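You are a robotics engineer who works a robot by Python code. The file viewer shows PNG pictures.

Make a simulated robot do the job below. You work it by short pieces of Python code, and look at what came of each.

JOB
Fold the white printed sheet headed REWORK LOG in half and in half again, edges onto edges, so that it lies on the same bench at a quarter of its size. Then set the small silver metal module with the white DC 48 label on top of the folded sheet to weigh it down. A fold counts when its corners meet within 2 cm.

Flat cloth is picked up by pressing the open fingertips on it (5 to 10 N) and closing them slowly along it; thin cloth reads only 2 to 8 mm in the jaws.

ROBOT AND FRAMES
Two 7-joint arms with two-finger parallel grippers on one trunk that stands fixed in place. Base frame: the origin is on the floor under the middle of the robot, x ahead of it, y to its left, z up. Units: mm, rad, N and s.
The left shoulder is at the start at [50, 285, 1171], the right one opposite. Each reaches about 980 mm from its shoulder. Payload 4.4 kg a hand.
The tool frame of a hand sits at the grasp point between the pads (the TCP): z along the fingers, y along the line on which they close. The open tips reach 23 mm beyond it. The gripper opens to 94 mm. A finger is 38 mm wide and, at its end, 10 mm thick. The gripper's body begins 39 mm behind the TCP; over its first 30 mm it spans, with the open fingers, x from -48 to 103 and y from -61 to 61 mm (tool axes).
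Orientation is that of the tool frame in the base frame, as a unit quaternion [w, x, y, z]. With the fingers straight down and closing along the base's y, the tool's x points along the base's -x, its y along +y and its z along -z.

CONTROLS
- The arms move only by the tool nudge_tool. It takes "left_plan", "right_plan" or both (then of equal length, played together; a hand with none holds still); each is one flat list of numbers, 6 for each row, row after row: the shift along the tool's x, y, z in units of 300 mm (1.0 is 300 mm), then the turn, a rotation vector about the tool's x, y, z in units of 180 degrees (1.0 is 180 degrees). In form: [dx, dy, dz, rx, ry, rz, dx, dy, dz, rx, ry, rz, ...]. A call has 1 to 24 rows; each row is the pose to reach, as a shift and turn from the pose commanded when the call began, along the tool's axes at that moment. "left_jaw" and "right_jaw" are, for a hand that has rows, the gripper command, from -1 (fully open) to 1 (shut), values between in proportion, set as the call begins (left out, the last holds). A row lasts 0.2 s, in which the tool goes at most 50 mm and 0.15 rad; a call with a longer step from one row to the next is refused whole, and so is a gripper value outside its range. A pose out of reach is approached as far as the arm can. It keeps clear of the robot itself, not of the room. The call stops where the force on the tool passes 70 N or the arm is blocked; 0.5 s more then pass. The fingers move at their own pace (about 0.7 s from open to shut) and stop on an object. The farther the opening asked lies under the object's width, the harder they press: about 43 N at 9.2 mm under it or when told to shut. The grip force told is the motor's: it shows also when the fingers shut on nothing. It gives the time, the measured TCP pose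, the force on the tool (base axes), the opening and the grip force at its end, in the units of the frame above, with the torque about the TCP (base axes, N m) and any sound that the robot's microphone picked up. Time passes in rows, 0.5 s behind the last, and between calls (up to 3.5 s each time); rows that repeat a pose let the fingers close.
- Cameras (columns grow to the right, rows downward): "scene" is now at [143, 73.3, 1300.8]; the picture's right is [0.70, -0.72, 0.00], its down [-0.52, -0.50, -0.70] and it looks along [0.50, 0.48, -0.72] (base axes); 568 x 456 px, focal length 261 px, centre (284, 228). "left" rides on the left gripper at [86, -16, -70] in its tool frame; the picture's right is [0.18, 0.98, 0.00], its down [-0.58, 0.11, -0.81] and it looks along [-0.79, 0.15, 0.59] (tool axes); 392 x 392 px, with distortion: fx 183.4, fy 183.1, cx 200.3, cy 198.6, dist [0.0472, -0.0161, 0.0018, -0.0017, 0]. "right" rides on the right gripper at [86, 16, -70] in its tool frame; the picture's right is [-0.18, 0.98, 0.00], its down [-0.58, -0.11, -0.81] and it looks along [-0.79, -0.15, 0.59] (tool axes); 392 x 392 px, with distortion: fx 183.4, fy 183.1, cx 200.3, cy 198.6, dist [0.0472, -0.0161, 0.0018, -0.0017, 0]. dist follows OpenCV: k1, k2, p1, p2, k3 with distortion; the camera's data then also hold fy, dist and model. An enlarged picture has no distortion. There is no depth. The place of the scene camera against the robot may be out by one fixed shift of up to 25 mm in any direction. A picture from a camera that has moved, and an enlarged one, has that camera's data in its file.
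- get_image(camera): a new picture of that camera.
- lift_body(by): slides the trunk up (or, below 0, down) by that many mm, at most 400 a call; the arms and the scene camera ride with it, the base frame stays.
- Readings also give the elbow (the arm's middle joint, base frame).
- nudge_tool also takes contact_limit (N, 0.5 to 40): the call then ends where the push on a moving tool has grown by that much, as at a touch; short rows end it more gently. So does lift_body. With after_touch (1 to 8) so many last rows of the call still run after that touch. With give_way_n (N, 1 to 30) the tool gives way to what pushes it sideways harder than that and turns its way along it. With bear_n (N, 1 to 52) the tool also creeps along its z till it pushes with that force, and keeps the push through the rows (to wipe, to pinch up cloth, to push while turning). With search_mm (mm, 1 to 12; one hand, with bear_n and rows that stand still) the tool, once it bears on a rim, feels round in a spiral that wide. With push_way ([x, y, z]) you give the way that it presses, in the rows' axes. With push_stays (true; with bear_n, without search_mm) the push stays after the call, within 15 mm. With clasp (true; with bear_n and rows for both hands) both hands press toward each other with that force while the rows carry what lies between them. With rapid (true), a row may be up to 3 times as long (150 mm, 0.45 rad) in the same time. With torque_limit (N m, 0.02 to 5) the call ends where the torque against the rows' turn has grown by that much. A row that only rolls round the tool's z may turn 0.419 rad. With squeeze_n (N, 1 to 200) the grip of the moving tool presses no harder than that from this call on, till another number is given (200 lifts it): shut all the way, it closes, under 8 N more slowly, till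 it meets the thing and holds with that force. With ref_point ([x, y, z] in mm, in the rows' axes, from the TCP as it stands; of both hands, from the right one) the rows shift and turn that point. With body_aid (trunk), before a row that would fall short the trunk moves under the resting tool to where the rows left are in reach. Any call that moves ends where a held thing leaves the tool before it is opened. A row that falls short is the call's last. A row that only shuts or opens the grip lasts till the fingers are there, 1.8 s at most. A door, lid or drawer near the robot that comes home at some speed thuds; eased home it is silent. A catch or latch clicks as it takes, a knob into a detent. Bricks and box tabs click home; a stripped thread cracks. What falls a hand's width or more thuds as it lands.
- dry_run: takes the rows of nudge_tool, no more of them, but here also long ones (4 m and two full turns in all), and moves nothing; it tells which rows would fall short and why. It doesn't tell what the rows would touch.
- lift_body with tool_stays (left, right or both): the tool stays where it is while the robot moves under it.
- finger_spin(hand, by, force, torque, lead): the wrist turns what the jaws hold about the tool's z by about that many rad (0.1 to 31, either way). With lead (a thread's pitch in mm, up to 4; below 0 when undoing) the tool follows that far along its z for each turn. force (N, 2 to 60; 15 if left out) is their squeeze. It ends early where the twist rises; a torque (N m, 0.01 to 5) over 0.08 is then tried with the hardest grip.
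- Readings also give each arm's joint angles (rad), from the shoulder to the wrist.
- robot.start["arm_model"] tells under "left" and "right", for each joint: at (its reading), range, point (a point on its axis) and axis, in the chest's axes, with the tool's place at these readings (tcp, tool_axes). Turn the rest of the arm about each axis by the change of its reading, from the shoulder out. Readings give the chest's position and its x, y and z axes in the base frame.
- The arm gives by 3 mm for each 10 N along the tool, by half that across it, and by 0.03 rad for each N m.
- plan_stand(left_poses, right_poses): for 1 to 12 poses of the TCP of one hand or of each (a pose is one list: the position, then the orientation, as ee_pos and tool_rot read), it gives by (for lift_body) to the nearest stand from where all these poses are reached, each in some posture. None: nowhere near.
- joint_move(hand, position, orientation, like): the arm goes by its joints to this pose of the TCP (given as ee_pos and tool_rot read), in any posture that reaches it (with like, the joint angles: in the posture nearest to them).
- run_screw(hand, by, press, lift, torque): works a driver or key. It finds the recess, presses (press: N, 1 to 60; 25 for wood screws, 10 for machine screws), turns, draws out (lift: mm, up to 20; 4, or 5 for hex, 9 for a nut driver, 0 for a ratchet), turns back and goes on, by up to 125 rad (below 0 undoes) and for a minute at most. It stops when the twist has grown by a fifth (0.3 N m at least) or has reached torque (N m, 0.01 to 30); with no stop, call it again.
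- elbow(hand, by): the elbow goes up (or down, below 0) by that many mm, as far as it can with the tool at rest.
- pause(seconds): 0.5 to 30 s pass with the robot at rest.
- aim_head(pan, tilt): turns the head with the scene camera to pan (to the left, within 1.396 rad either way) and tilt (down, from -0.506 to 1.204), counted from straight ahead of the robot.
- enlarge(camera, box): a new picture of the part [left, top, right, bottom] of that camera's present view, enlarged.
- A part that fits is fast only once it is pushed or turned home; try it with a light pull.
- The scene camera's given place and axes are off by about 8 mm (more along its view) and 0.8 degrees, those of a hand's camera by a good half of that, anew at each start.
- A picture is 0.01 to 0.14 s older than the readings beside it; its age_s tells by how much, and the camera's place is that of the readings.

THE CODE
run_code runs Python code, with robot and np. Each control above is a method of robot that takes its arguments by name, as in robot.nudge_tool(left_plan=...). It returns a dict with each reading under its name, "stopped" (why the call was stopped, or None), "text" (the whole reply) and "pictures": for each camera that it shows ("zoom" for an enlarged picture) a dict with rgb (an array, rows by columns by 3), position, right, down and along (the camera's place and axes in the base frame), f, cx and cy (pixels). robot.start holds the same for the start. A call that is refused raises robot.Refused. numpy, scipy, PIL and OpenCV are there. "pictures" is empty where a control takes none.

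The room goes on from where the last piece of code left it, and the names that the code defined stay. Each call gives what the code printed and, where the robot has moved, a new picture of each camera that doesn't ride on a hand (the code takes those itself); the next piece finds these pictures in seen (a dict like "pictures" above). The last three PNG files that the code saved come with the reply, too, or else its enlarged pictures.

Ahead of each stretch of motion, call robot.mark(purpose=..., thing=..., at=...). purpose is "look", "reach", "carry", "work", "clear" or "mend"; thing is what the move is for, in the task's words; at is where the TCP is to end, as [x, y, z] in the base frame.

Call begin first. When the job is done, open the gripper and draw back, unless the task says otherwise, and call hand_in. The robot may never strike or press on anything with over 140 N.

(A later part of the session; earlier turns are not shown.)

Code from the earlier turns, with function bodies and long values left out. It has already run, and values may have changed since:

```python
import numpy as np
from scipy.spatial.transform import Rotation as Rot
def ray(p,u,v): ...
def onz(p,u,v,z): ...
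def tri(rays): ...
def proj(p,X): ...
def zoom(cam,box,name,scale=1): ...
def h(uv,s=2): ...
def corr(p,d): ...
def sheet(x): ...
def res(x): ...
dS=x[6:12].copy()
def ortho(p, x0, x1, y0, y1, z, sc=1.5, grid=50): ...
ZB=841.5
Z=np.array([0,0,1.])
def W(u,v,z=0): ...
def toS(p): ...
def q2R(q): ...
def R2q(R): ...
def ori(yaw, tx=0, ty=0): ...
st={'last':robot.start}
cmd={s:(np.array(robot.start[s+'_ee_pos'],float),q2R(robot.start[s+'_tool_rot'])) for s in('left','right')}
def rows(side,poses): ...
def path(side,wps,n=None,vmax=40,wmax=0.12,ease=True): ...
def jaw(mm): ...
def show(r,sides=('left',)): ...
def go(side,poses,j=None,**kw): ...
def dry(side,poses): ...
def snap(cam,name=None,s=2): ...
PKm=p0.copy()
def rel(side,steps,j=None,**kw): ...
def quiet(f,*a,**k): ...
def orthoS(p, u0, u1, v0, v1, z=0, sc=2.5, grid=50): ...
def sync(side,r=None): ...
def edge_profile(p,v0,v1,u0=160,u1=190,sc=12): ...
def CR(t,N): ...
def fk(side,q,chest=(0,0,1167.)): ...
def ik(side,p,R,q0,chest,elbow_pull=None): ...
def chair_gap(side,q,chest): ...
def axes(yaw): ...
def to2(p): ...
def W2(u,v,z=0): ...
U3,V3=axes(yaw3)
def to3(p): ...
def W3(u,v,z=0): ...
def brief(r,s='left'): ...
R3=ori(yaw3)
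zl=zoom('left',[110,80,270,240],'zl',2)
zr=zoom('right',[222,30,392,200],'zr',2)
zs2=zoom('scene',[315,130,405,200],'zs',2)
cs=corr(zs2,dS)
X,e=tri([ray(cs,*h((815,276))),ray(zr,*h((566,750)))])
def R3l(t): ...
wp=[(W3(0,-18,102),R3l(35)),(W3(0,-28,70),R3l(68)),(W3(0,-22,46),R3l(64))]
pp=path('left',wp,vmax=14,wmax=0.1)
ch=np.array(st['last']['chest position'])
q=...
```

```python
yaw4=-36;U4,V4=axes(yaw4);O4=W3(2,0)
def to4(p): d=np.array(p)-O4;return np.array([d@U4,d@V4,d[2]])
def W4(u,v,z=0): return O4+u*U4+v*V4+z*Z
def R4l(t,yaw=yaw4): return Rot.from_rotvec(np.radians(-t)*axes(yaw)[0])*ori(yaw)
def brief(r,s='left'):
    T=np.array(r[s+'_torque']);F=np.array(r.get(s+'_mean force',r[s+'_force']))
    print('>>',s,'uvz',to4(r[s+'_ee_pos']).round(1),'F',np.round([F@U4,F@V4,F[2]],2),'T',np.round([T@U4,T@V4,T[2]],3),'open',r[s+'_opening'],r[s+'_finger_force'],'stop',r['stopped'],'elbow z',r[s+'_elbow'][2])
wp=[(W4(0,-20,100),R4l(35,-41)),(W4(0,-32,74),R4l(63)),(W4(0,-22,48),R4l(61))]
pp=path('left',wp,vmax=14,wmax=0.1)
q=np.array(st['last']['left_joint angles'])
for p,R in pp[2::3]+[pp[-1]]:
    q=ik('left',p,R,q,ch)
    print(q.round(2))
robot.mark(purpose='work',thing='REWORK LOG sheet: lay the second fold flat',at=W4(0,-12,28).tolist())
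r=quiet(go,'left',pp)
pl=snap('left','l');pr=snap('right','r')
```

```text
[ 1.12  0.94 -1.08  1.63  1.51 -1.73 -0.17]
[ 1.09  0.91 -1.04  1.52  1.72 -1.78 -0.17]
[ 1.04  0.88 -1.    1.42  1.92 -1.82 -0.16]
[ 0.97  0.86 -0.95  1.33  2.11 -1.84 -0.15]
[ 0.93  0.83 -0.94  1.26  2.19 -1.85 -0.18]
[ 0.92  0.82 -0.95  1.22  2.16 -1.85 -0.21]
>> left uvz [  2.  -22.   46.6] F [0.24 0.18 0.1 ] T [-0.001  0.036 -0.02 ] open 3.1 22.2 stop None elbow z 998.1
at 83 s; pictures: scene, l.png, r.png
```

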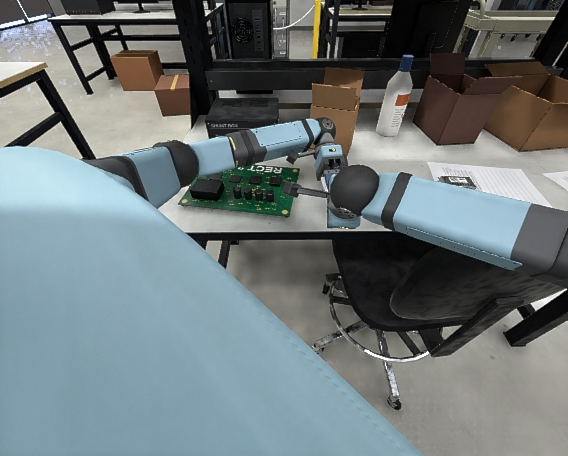

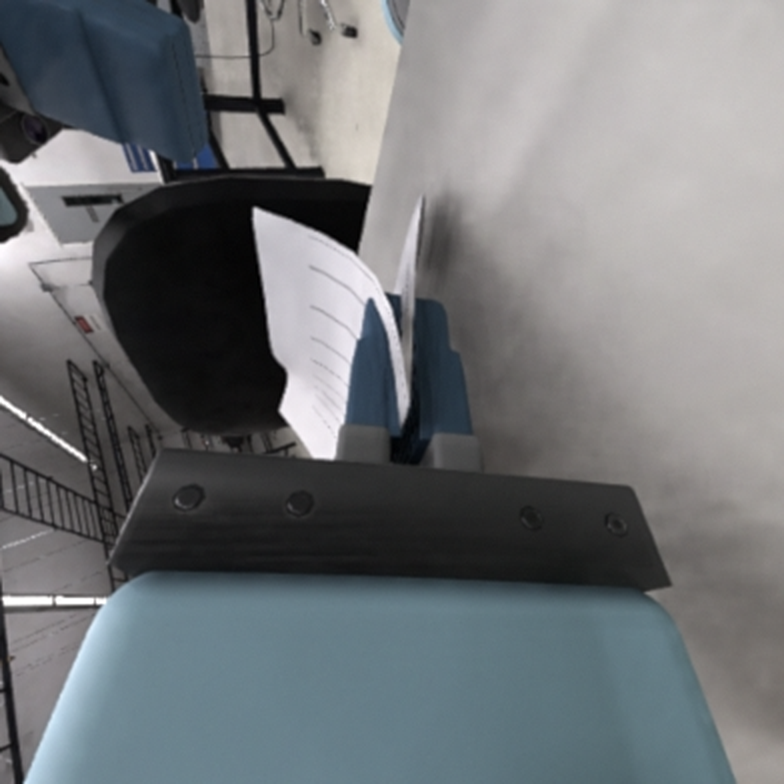

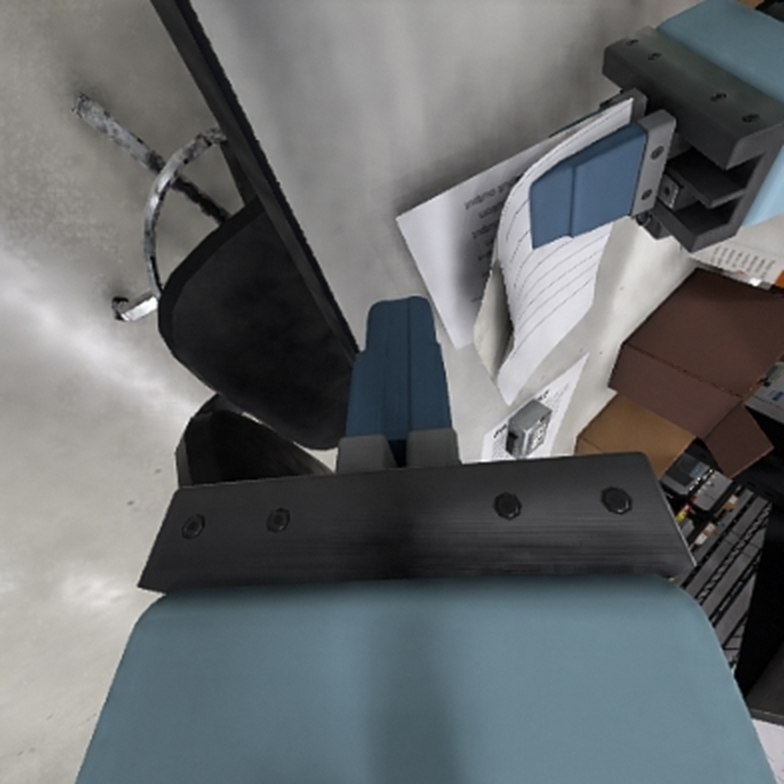

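```python
r=quiet(go,'left',path('left',[(W4(-1,-11,31),R4l(52))],n=5))
pl=snap('left','l');pr=snap('right','r')
zr=zoom('right',[182,20,362,220],'zr',2)
zl=zoom('left',[90,70,270,250],'zl',2)
```

```text
>> left uvz [-0.3 -9.4 28.7] F [-0.04  0.22  0.5 ] T [ 0.006 -0.008 -0.01 ] open 3.3 23.3 stop None elbow z 1003.8
at 84 s; pictures: scene, r.png, zr.png, zl.png
```

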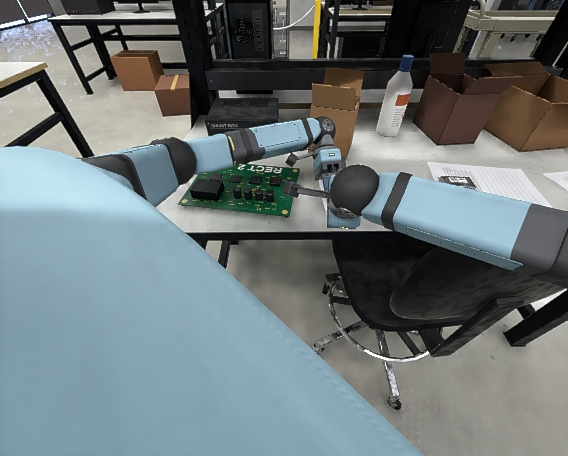

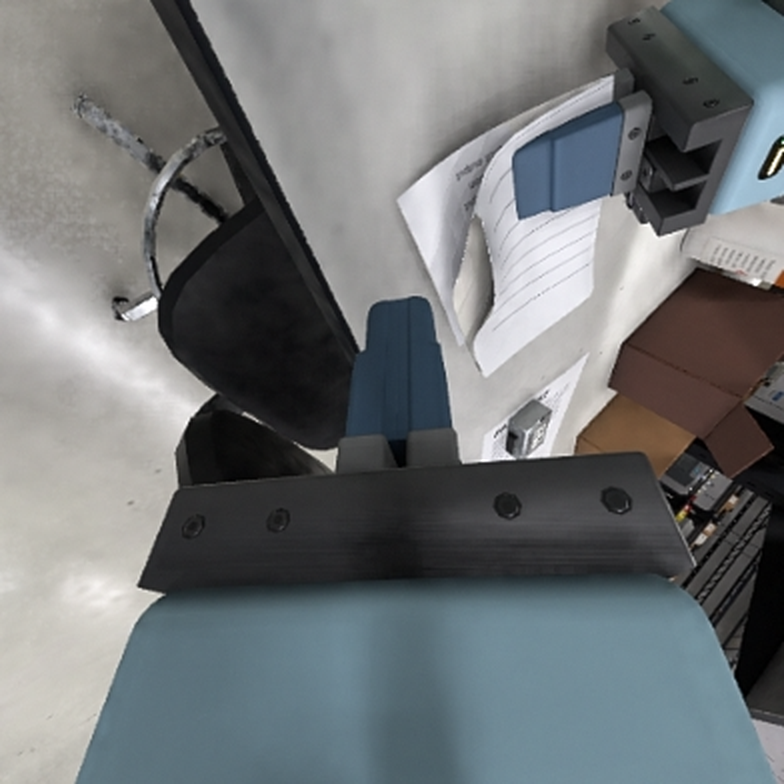

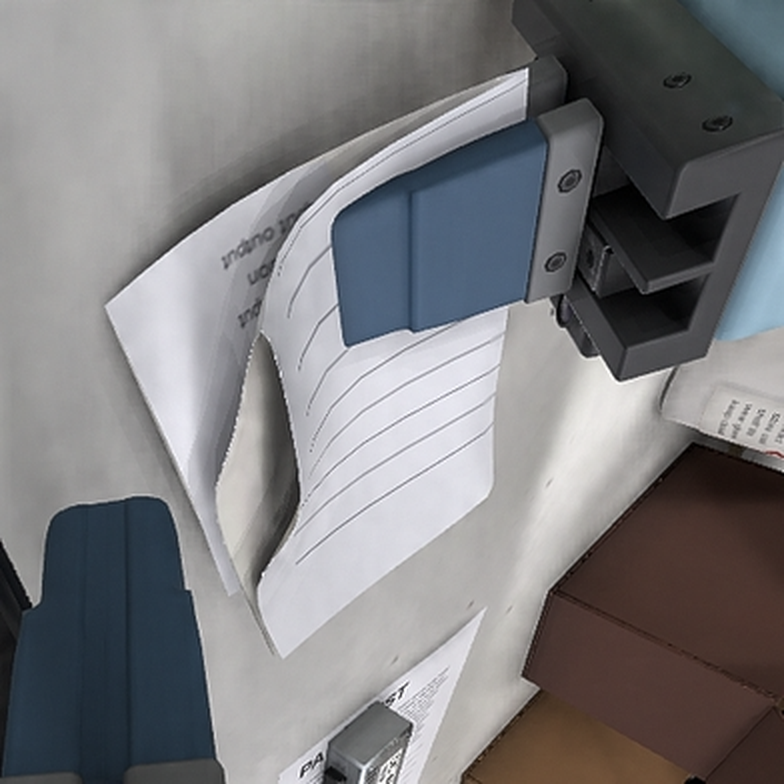

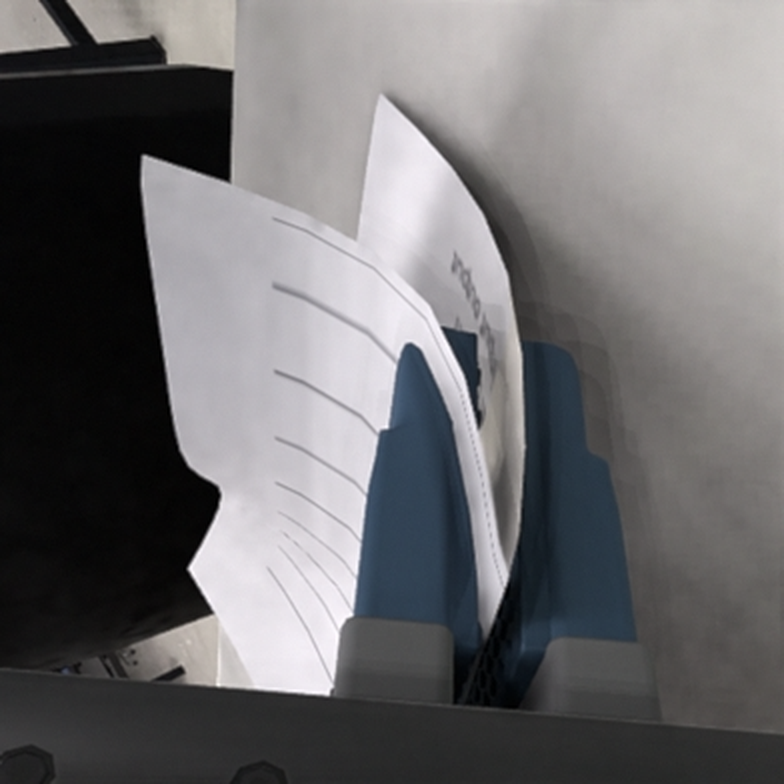

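```python
for n,a,b in [('top crease corner',(142,155),(262,333)),('bottom crease corner',(381,94),(105,306)),('D',(187,568),(279,658)),('kink',(218,490),(297,520)),('l1',(273,218),(277,276)),('l2',(273,285),(287,319)),('l3',(274,371),(299,371)),('l4',(275,437),(304,415)),('l9',(267,567),(296,565))]:
    X,e=tri([ray(zl,*h(a)),ray(zr,*h(b))]);print(n,to4(X).round(1),e)
print('bottom open corner',to4(onz(zr,*h((231,596)),ZB+1)).round(1))
Rr4=ori(yaw4-6,-40)
q=np.array(st['last']['right_joint angles'])
for u in (0,15,30):
    q=ik('right',W4(u,-84,27),Rr4,q,ch);print(u,toS(W4(u,-84,27)).round(),chair_gap('right',q,ch).round(),to4(fk('right',q,ch)[0][3]).round())
print(st['last']['right_elbow'],to4(st['last']['right_ee_pos']))
```

```text
top crease corner [-19.6 -75.8  45.4] [1.8, 1.8]
bottom crease corner [-18.6 -82.9  -0.2] [1.8, 1.8]
D [103.1 -93.   41.8] [0.4, 0.4]
kink [ 50.6 -72.1  40.3] [0.9, 0.9]
l1 [-17.7 -59.   34.4] [1.6, 1.6]
l2 [ -6.7 -58.8  34.8] [1.8, 1.8]
l3 [  9.3 -58.   35.2] [1.6, 1.6]
l4 [ 24.6 -58.   34.8] [1.1, 1.1]
l9 [ 82.6 -69.4  31.4] [1.3, 1.3]
bottom open corner [117.1 -78.5   1. ]
0 [-19.  25.  27.] 70.0 [ 168. -537.  229.]
15 [-4. 24. 27.] 62.0 [ 175. -541.  229.]
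30 [11. 22. 27.] 54.0 [ 181. -545.  230.]
[452.6, -177.1, 1110.9] [ -35.35251685 -154.28672484   91.4       ]
at 84 s; pictures: none, as the robot has not moved
```

```python
q0=np.array(st['last']['right_joint angles'])
for yw in (-42,-50,-58):
  for tl in (-35,-42):
    out=[]
    for u in (-25,-10,8):
        q=ik('right',W4(u,-78,27),ori(yw,tl),q0,ch);out.append((int(chair_gap('right',q,ch)),int(to4(fk('right',q,ch)[0][3])[2])))
    q2=ik('right',W4(8,-78,27),ori(yw,tl),q0,ch,np.array([300,-200,1600]))
    print(yw,tl,out,'elbow up',int(chair_gap('right',q2,ch)),to4(fk('right',q2,ch)[0][3]).round())
```

```text
-42 -35 [(86, 225), (78, 225), (68, 225)] elbow up 101 [ 142. -509.  319.]
-42 -42 [(82, 227), (74, 227), (64, 228)] elbow up 99 [ 143. -509.  333.]
-50 -35 [(93, 227), (85, 227), (76, 227)] elbow up 101 [ 141. -509.  302.]
-50 -42 [(90, 226), (82, 227), (72, 227)] elbow up 101 [ 142. -509.  317.]
-58 -35 [(91, 185), (92, 228), (83, 228)] elbow up 98 [ 139. -510.  277.]
-58 -42 [(97, 226), (90, 226), (80, 227)] elbow up 101 [ 141. -509.  293.]
at 84 s; pictures: none, as the robot has not moved
```

```python
yr=-52;Ur,Vr=axes(yr);Rr4=ori(yr,-38)
def RC(u,v,z): return W4(u,v,z)-7.5*Vr+23.6*Z
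sync('right');sync('left')
pL,RL=cmd['left']
ppR=path('right',[(RC(-22,-105,72),ori(-50,-39)),(RC(-15,-67,56),Rr4)],vmax=18)
ppL=path('left',[(pL-25*U4+0.5*Z,RL)],n=5);ppL+=[ppL[-1]]*(len(ppR)-5)
robot.mark(purpose='reach',thing='REWORK LOG sheet: upper wing of the second fold',at=RC(-15,-72,2).tolist())
r=robot.nudge_tool(left_plan=rows('left',ppL),right_plan=rows('right',ppR));st['last']=r
cmd['left']=ppL[-1];cmd['right']=ppR[-1];brief(r,'left');brief(r,'right')
print('gap',chair_gap('right',r['right_joint angles'],np.array(r['chest position'])))
pl=snap('left','l');pr=snap('right','r')
```

```text
>> left uvz [-25.9 -10.1  31.3] F [0.18 0.26 0.  ] T [-0.007  0.044 -0.02 ] open 3.3 22.9 stop None elbow z 1003.7
>> right uvz [-17.3 -74.5  77.7] F [-0.42  0.07 -0.1 ] T [ 0.024  0.018 -0.01 ] open 0.0 33.1 stop None elbow z 1096.2
gap 113.49580011310627
at 87 s; pictures: scene, l.png, r.png
```

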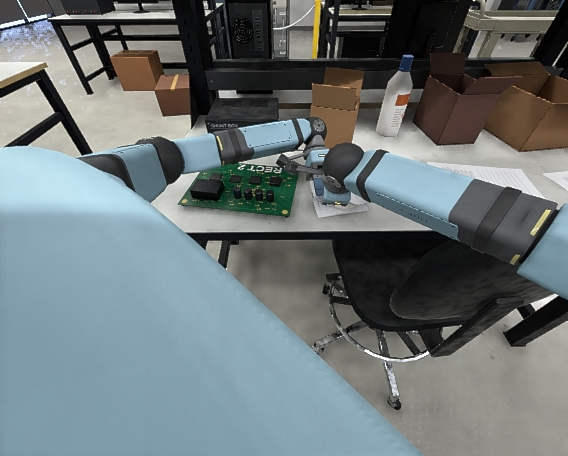

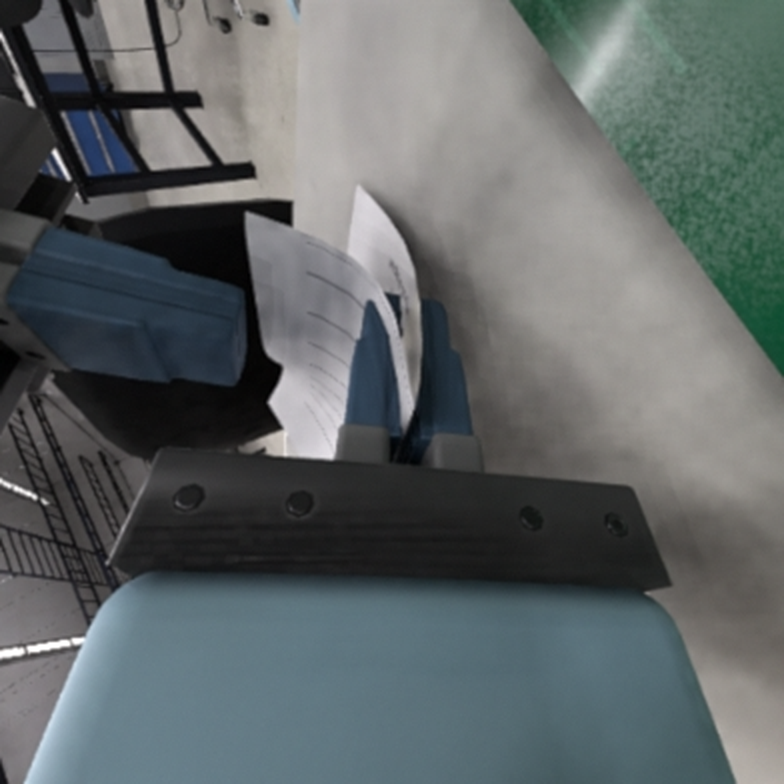

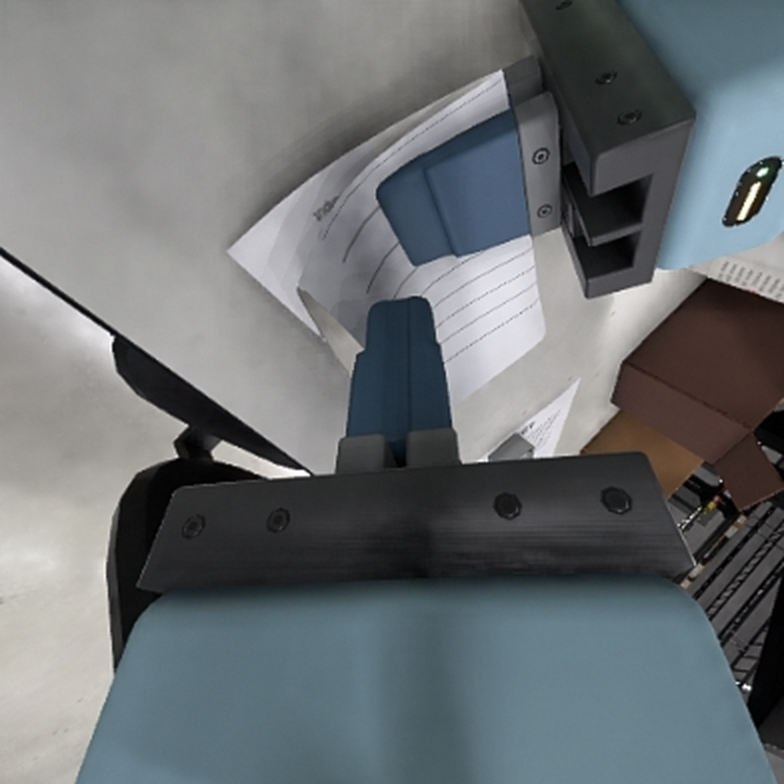

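```python
robot.mark(purpose='work',thing='REWORK LOG sheet: press the second fold shut and hold it',at=RC(-15,-72,2).tolist())
r=quiet(go,'right',[(RC(-15,v,z),Rr4) for v,z in [(-64,50),(-62,42),(-64,33),(-68,24),(-70,15),(-71,9)]])
pl=snap('left','l0')
down=Rr4.inv().apply([0,0,-1]).tolist()
r=quiet(go,'right',[(RC(-15,-71,6),Rr4)]+[(RC(-15,-71,4),Rr4)]*3,bear_n=4,push_way=down,push_stays=True)
print('gap',chair_gap('right',r['right_joint angles'],np.array(r['chest position'])))
pl=snap('left','l');pr=snap('right','r')
```

```text
>> right uvz [-15.  -78.7  33.2] F [0.1 0.2 0.5] T [0.046 0.021 0.01 ] open 0.0 33.1 stop None elbow z 1074.9
>> right uvz [-15.9 -78.6  28.2] F [0.8  0.16 7.32] T [ 0.109  0.054 -0.01 ] open 0.0 33.3 stop None elbow z 1071.7
gap 90.72550878920748
at 89 s; pictures: scene, l0.png, l.png, r.png
```

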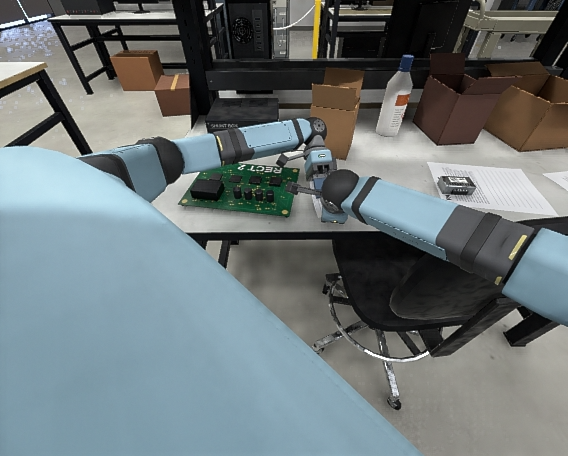

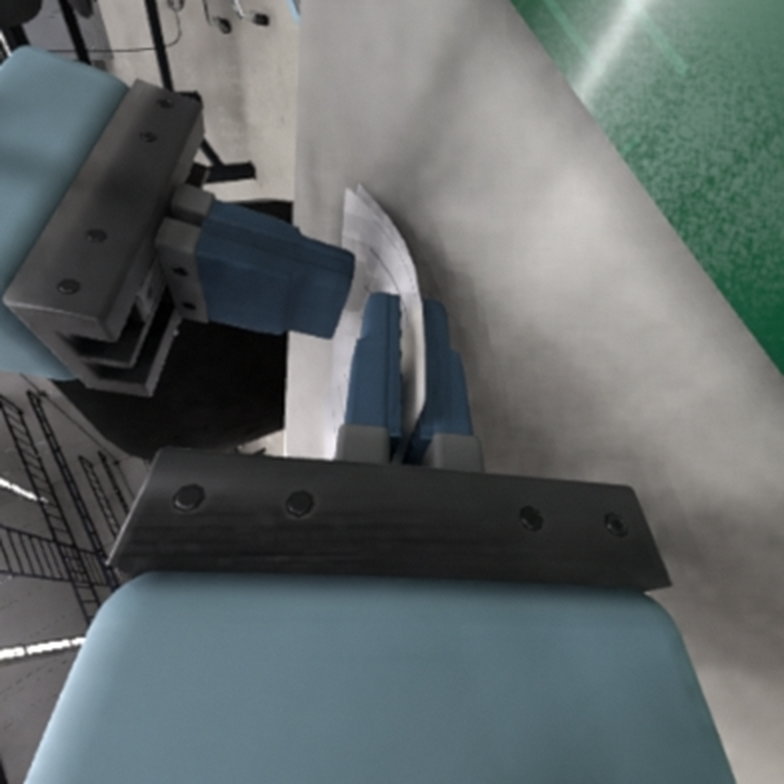

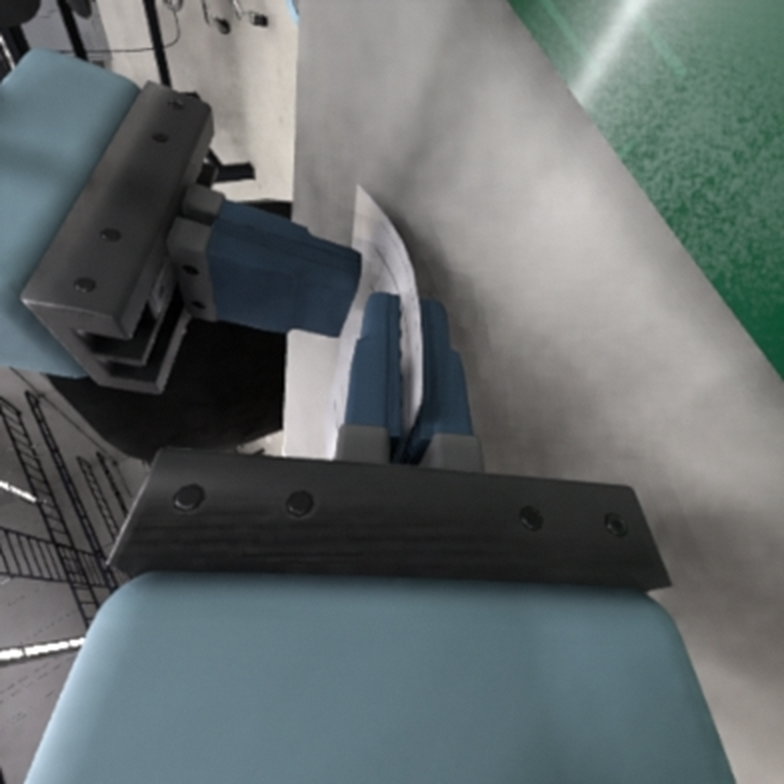

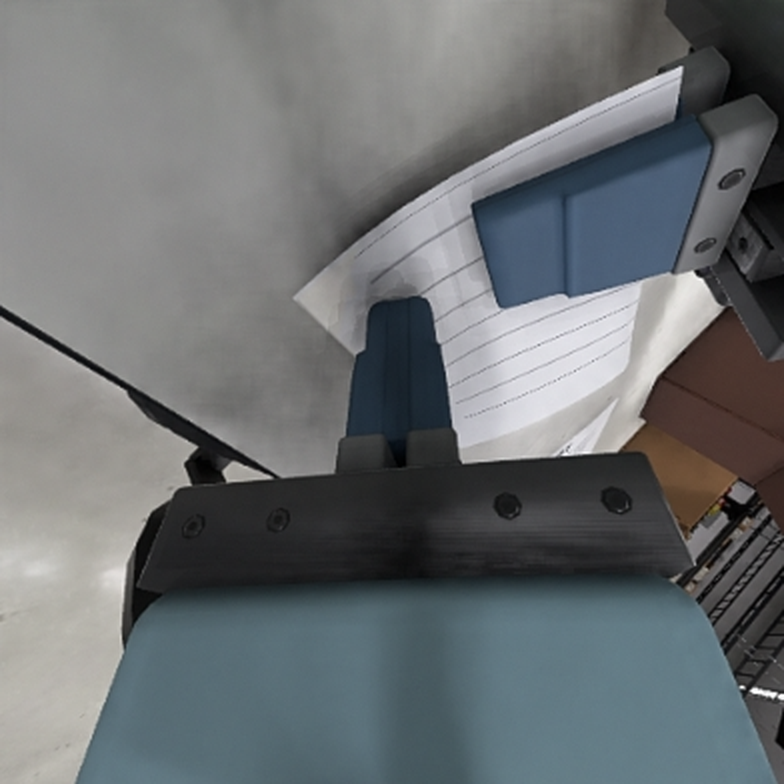

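```python
robot.mark(purpose='clear',thing='REWORK LOG sheet, folded twice',at=W4(-20,8,112).tolist())
r=quiet(go,'left',[(W4(-26,-14,37),R4l(52)),(W4(-26,-14,40),R4l(52))],jaw(28))
pl=snap('left','l0')
r=quiet(go,'left',path('left',[(W4(-26,7,57),R4l(48)),(W4(-26,19,79),R4l(35)),(W4(-20,16,112),R4l(14))],vmax=16,wmax=0.1))
brief(r,'right')
pl=snap('left','l');pr=snap('right','r')
```

```text
>> left uvz [-27.3 -13.6  41.5] F [-0.2  0.1 -0.7] T [-0.01  0.03  0.01] open 28.0 0.8 stop None elbow z 1008.0
>> left uvz [-20.4  15.5 113.7] F [-0.1  0.3 -0.5] T [0.03 0.01 0.02] open 28.3 0.1 stop None elbow z 1069.1
>> right uvz [-15.9 -79.2  29. ] F [0.15 0.98 5.1 ] T [0.081 0.059 0.02 ] open 0.0 33.3 stop None elbow z 1070.0
at 93 s; pictures: scene, l0.png, l.png, r.png
```

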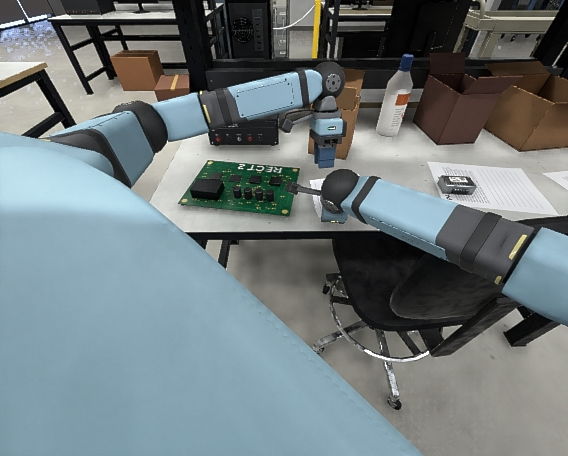

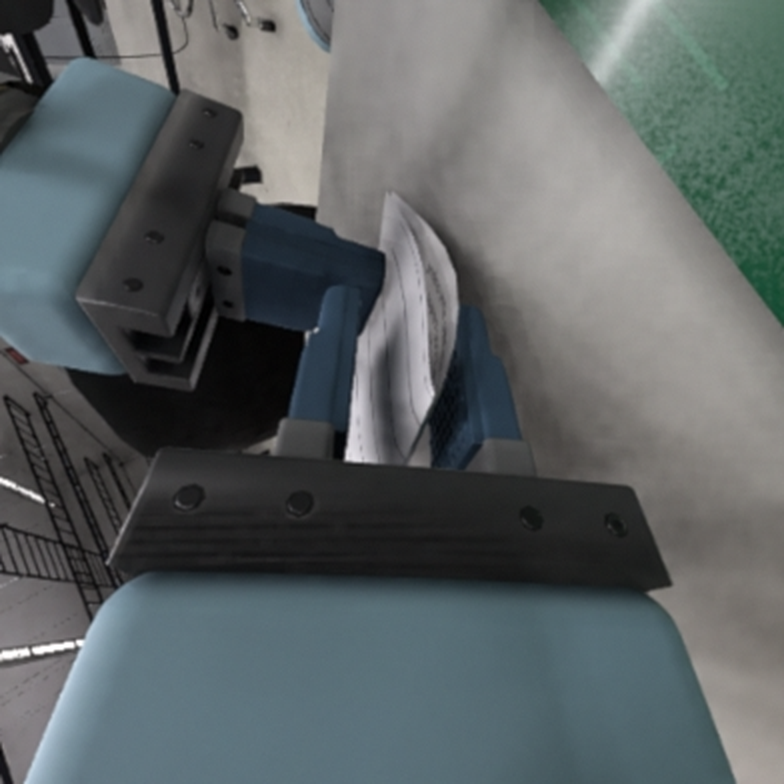

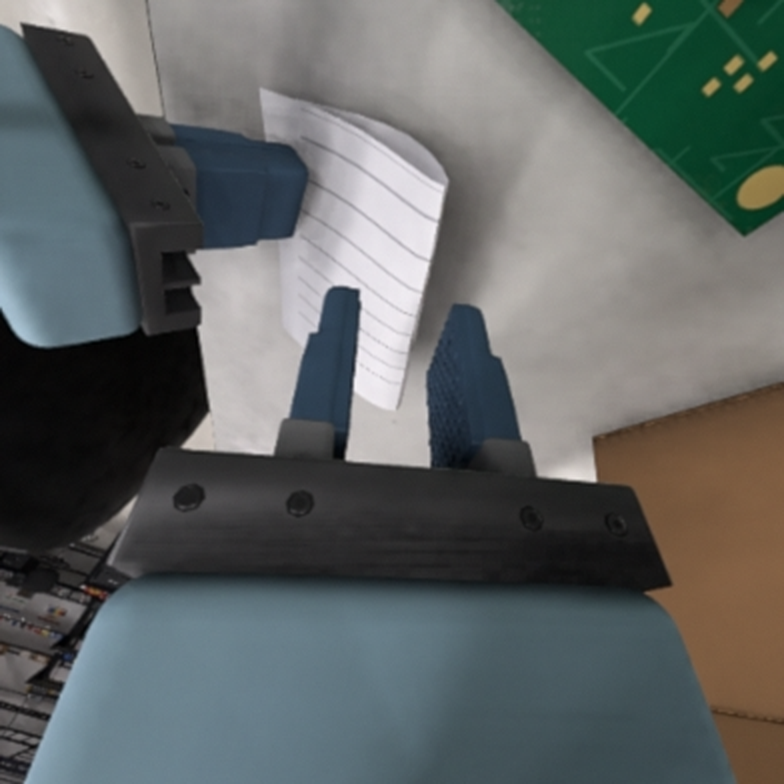

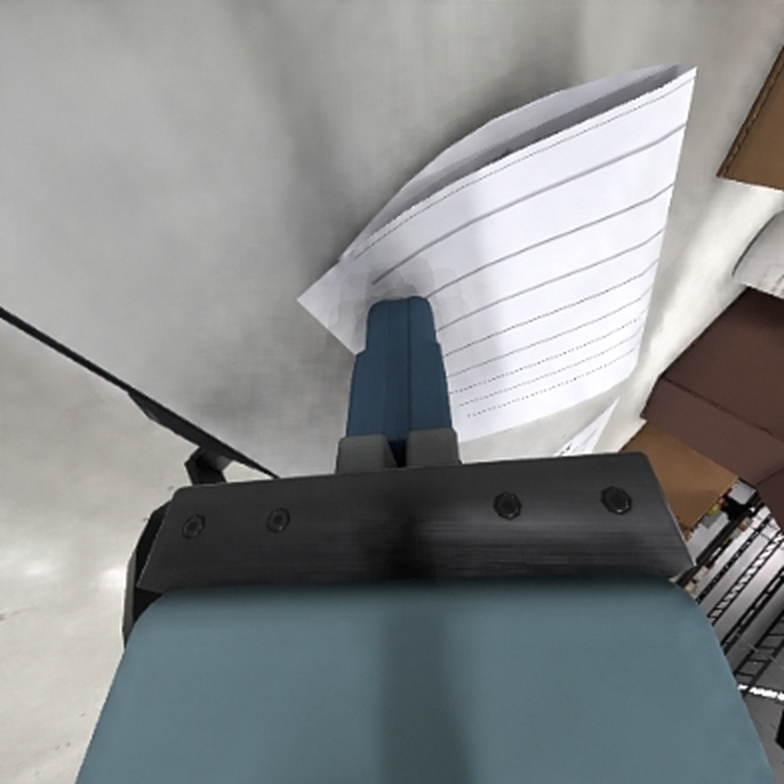

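```python
zl=zoom('left',[100,30,280,210],'zl',2)
zr=zoom('right',[140,20,360,240],'zr',2)
for n,a,b in [('edge corner',(260,88),(297,300)),('crease corner',(447,183),(695,68)),('crease open end',(397,409),(634,376))]:
    X,e=tri([ray(pl,*h(a)),ray(pr,*h(b))]);print(n,to4(X).round(1),e)
r=st['last'];ch=np.array(r['chest position'])
print(fk('right',r['right_joint angles'],ch)[0].round())
```

```text
edge corner [-44.5 -82.4   1.2] [0.7, 0.7]
crease corner [-48.2   7.8  46.5] [2.0, 2.0]
crease open end [91.3 12.8 48.2] [3.8, 3.8]
[[  50. -211. 1168.]
 [  50. -287. 1168.]
 [ 164. -242. 1140.]
 [ 424. -118. 1073.]
 [ 453.    5. 1047.]
 [ 475.  272.  997.]
 [ 501.  293.  954.]]
at 93 s; pictures: zl.png, zr.png
```

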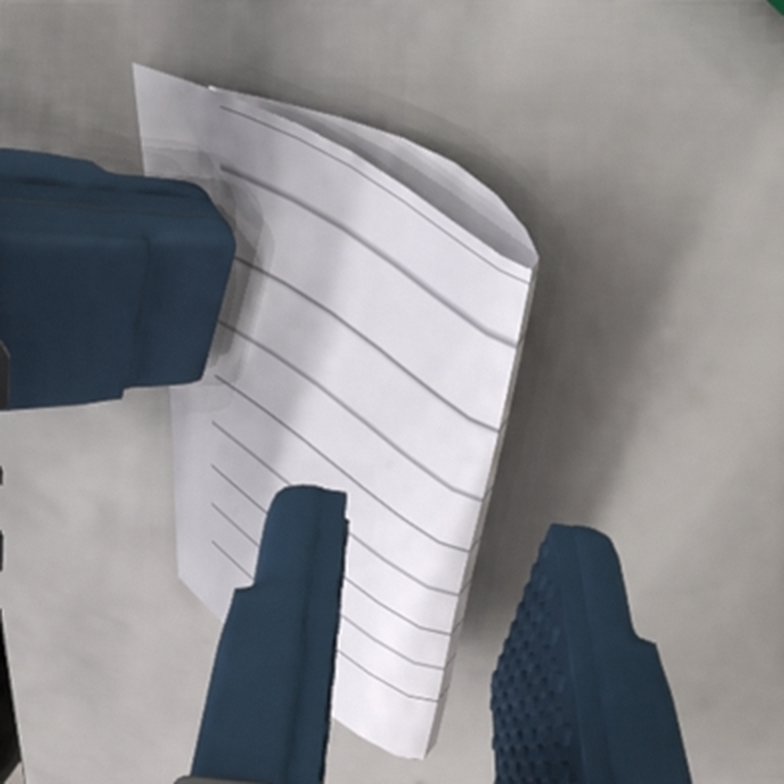

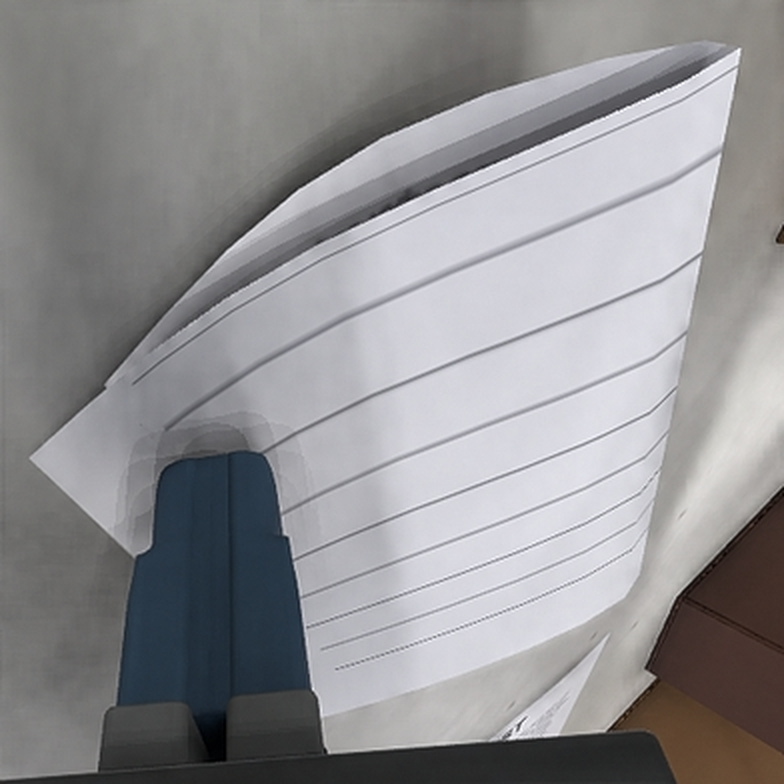

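```python
def LC(u,v,z): return W4(u,v-2.4,z+24.3)
robot.mark(purpose='reach',thing='REWORK LOG sheet: second crease',at=LC(22,-2,46).tolist())
sync('right');pR,RR=cmd['right']
ppL=path('left',[(LC(5,4,70),R4l(14)),(LC(22,-3,50),R4l(14))],n=7)
ppR=[(pR,RR)]*4+[(pR+4*Z,RR),(pR+8*Z,RR),(pR+9*Z,RR)]
r=robot.nudge_tool(left_plan=rows('left',ppL),right_plan=rows('right',ppR),left_jaw=1);st['last']=r
cmd['left']=ppL[-1];sync('right');brief(r,'left');brief(r,'right')
pl=snap('left','l');pr=snap('right','r')
```

```text
>> left uvz [22.2 -5.9 75. ] F [-0.12  1.02  0.6 ] T [-0.014  0.002 -0.02 ] open 0.7 0.0 stop None elbow z 1046.6
>> right uvz [-14.9 -79.2  34.5] F [-0.1 -0.2  0.2] T [-0.008 -0.006  0.02 ] open 0.0 33.5 stop None elbow z 1076.3
at 95 s; pictures: scene, l.png, r.png
```

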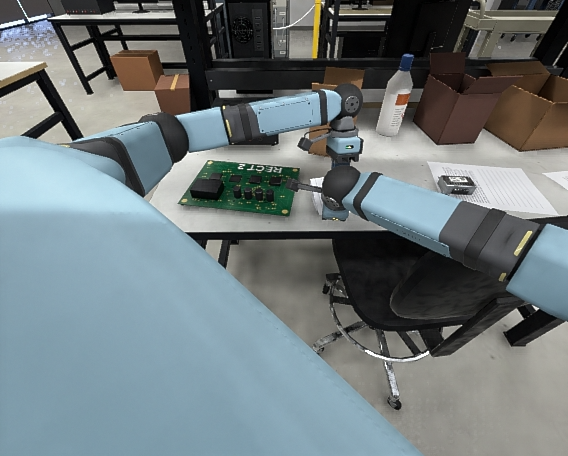

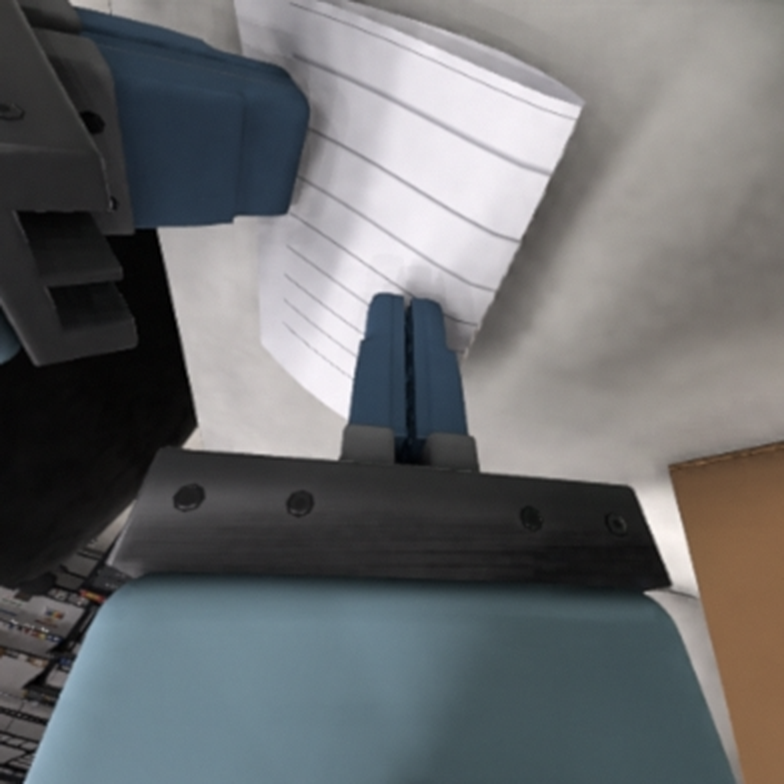

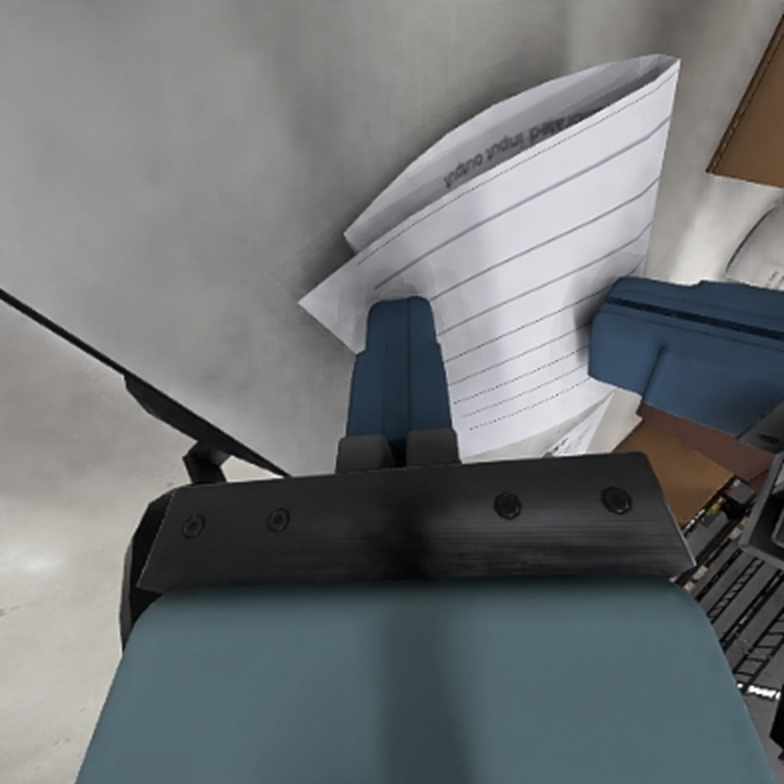

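```python
robot.mark(purpose='work',thing='REWORK LOG sheet: press the second crease flat',at=LC(22,13,3).tolist())
r=quiet(go,'left',[(LC(22,v,z),R4l(14)) for v,z in [(-1,46),(3,41),(8,35),(11,28),(13,20),(14,13),(14,8)]])
pr=snap('right','r0')
down=R4l(14).inv().apply([0,0,-1]).tolist()
r=quiet(go,'left',[(LC(22,14,5),R4l(14))]+[(LC(22,14,3.5),R4l(14))]*3,bear_n=6,push_way=down)
pl=snap('left','l');pr=snap('right','r')
```

```text
>> left uvz [22.1 11.6 35.2] F [-0.12  0.16  0.7 ] T [-0.02  0.01  0.01] open 0.6 0.0 stop None elbow z 1036.9
>> left uvz [21.9 11.  31.6] F [ 0.36 -0.1   3.35] T [-0.065  0.039  0.01 ] open 0.0 33.7 stop None elbow z 1033.1
at 98 s; pictures: scene, r0.png, l.png, r.png
```

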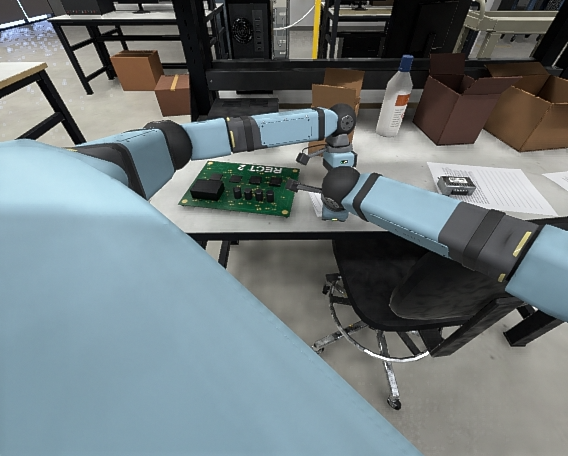

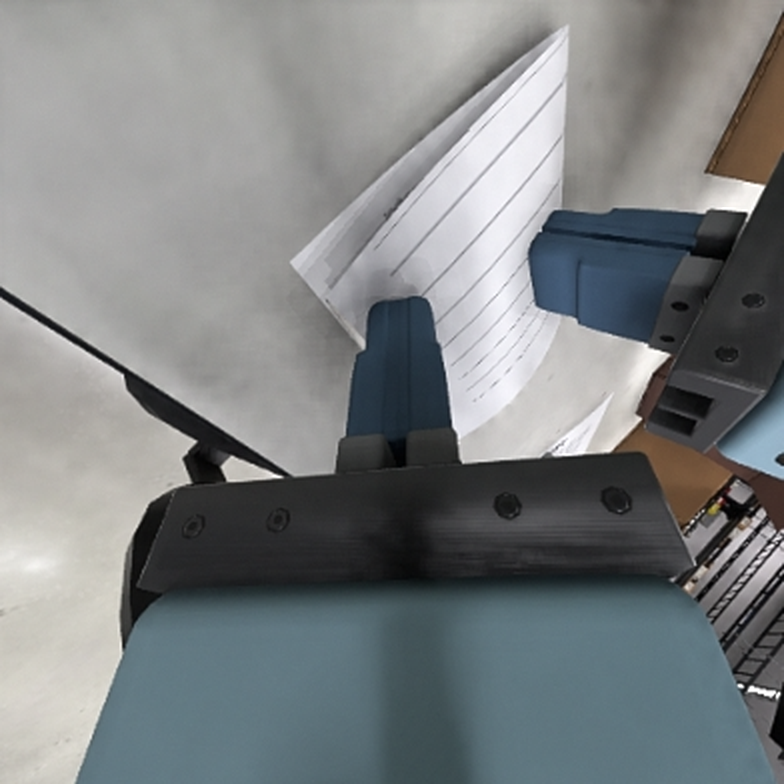

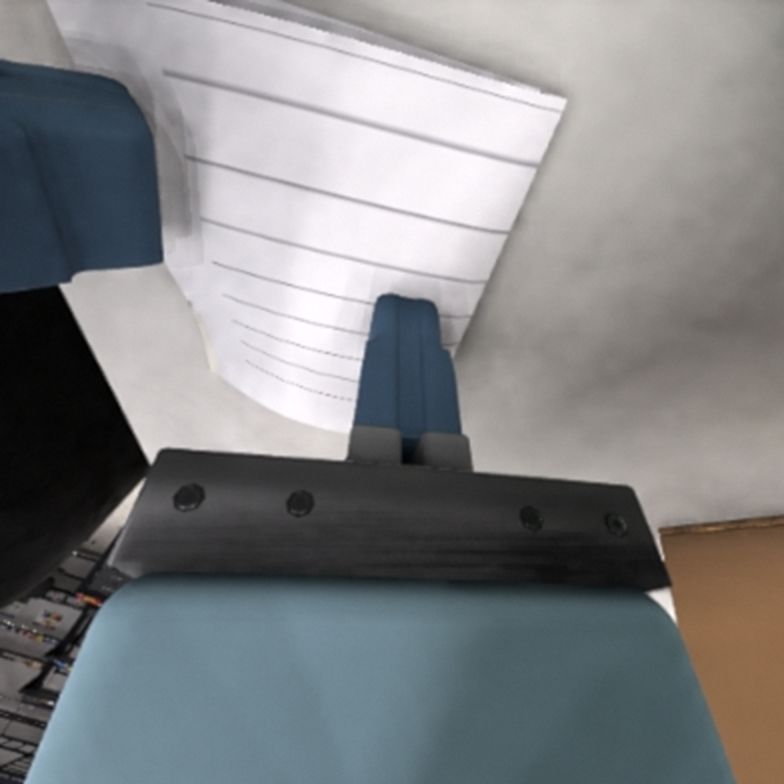

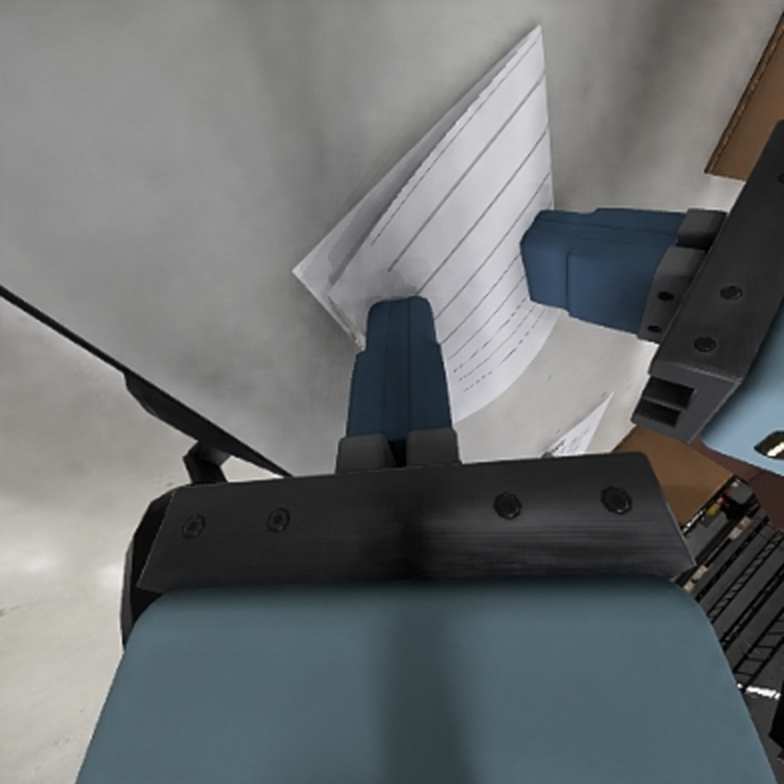

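```python
zr=zoom('right',[130,0,310,220],'zr',2)
zl=zoom('left',[0,0,300,240],'zl',2)
r=st['last'];ch=np.array(r['chest position']);sync('left')
def armpts(side,q,chest):
    pts,t,_=fk(side,q,chest);return np.vstack([np.linspace(pts[1],pts[3],30),np.linspace(pts[3],pts[5],30),np.linspace(pts[5],t,10)])
def armgap(qL,qR,chest): return np.min(np.linalg.norm(armpts('left',qL,chest)[:60,None]-armpts('right',qR,chest)[None],axis=2))
qR=np.array(r['right_joint angles']);qL0=np.array([1.356,-0.061,-1.4,0.34,0.922,-1.241,1.178])
for lean in (-25,-30):
  Rm_=ori(39,0,lean)
  for dz in (0,30,50,70):
    c=ch+[0,0,dz]
    qL=ik('left',PKm+[-2,-1,1],Rm_,qL0,c);e=np.linalg.norm(fk('left',qL,c)[1]-PKm-[-2,-1,1])
    out=[]
    for tl in(-38,-50):
        qR_=ik('right',RC(-15,-71,4),ori(-52,tl),qR,c);out.append((int(armgap(qL,qR_,c)),int(chair_gap('right',qR_,c))))
    print(lean,dz,'err',e.round(1),'q4',qL[3].round(2),'elbow',fk('left',qL,c)[0][3].round(),out)
  dry('left',[(W4(22,15,120),R4l(10)),(np.array([760,280,1000]),ori(5,0,-15)),(PKm-70*Rm_.apply([0,0,1]),Rm_),(PKm,Rm_)])
```

```text
-25 0 err 0.0 q4 0.38 elbow [ 460.  246. 1082.] [(74, 91), (102, 83)]
-25 30 err 0.0 q4 0.24 elbow [ 454.  219. 1102.] [(84, 98), (112, 89)]
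-25 50 err 1.6 q4 0.1 elbow [ 448.  192. 1119.] [(90, 102), (117, 93)]
-25 70 err 5.0 q4 0.1 elbow [ 445.  192. 1129.] [(95, 107), (123, 97)]
every row is in reach
-30 0 err 0.0 q4 0.47 elbow [ 460.  261. 1078.] [(71, 91), (100, 83)]
-30 30 err 0.0 q4 0.38 elbow [ 455.  243. 1096.] [(82, 98), (110, 89)]
-30 50 err 0.0 q4 0.28 elbow [ 451.  223. 1109.] [(87, 102), (115, 93)]
-30 70 err 1.2 q4 0.1 elbow [ 443.  188. 1125.] [(90, 107), (117, 97)]
every row is in reach
at 98 s; pictures: scene, zr.png, zl.png
```

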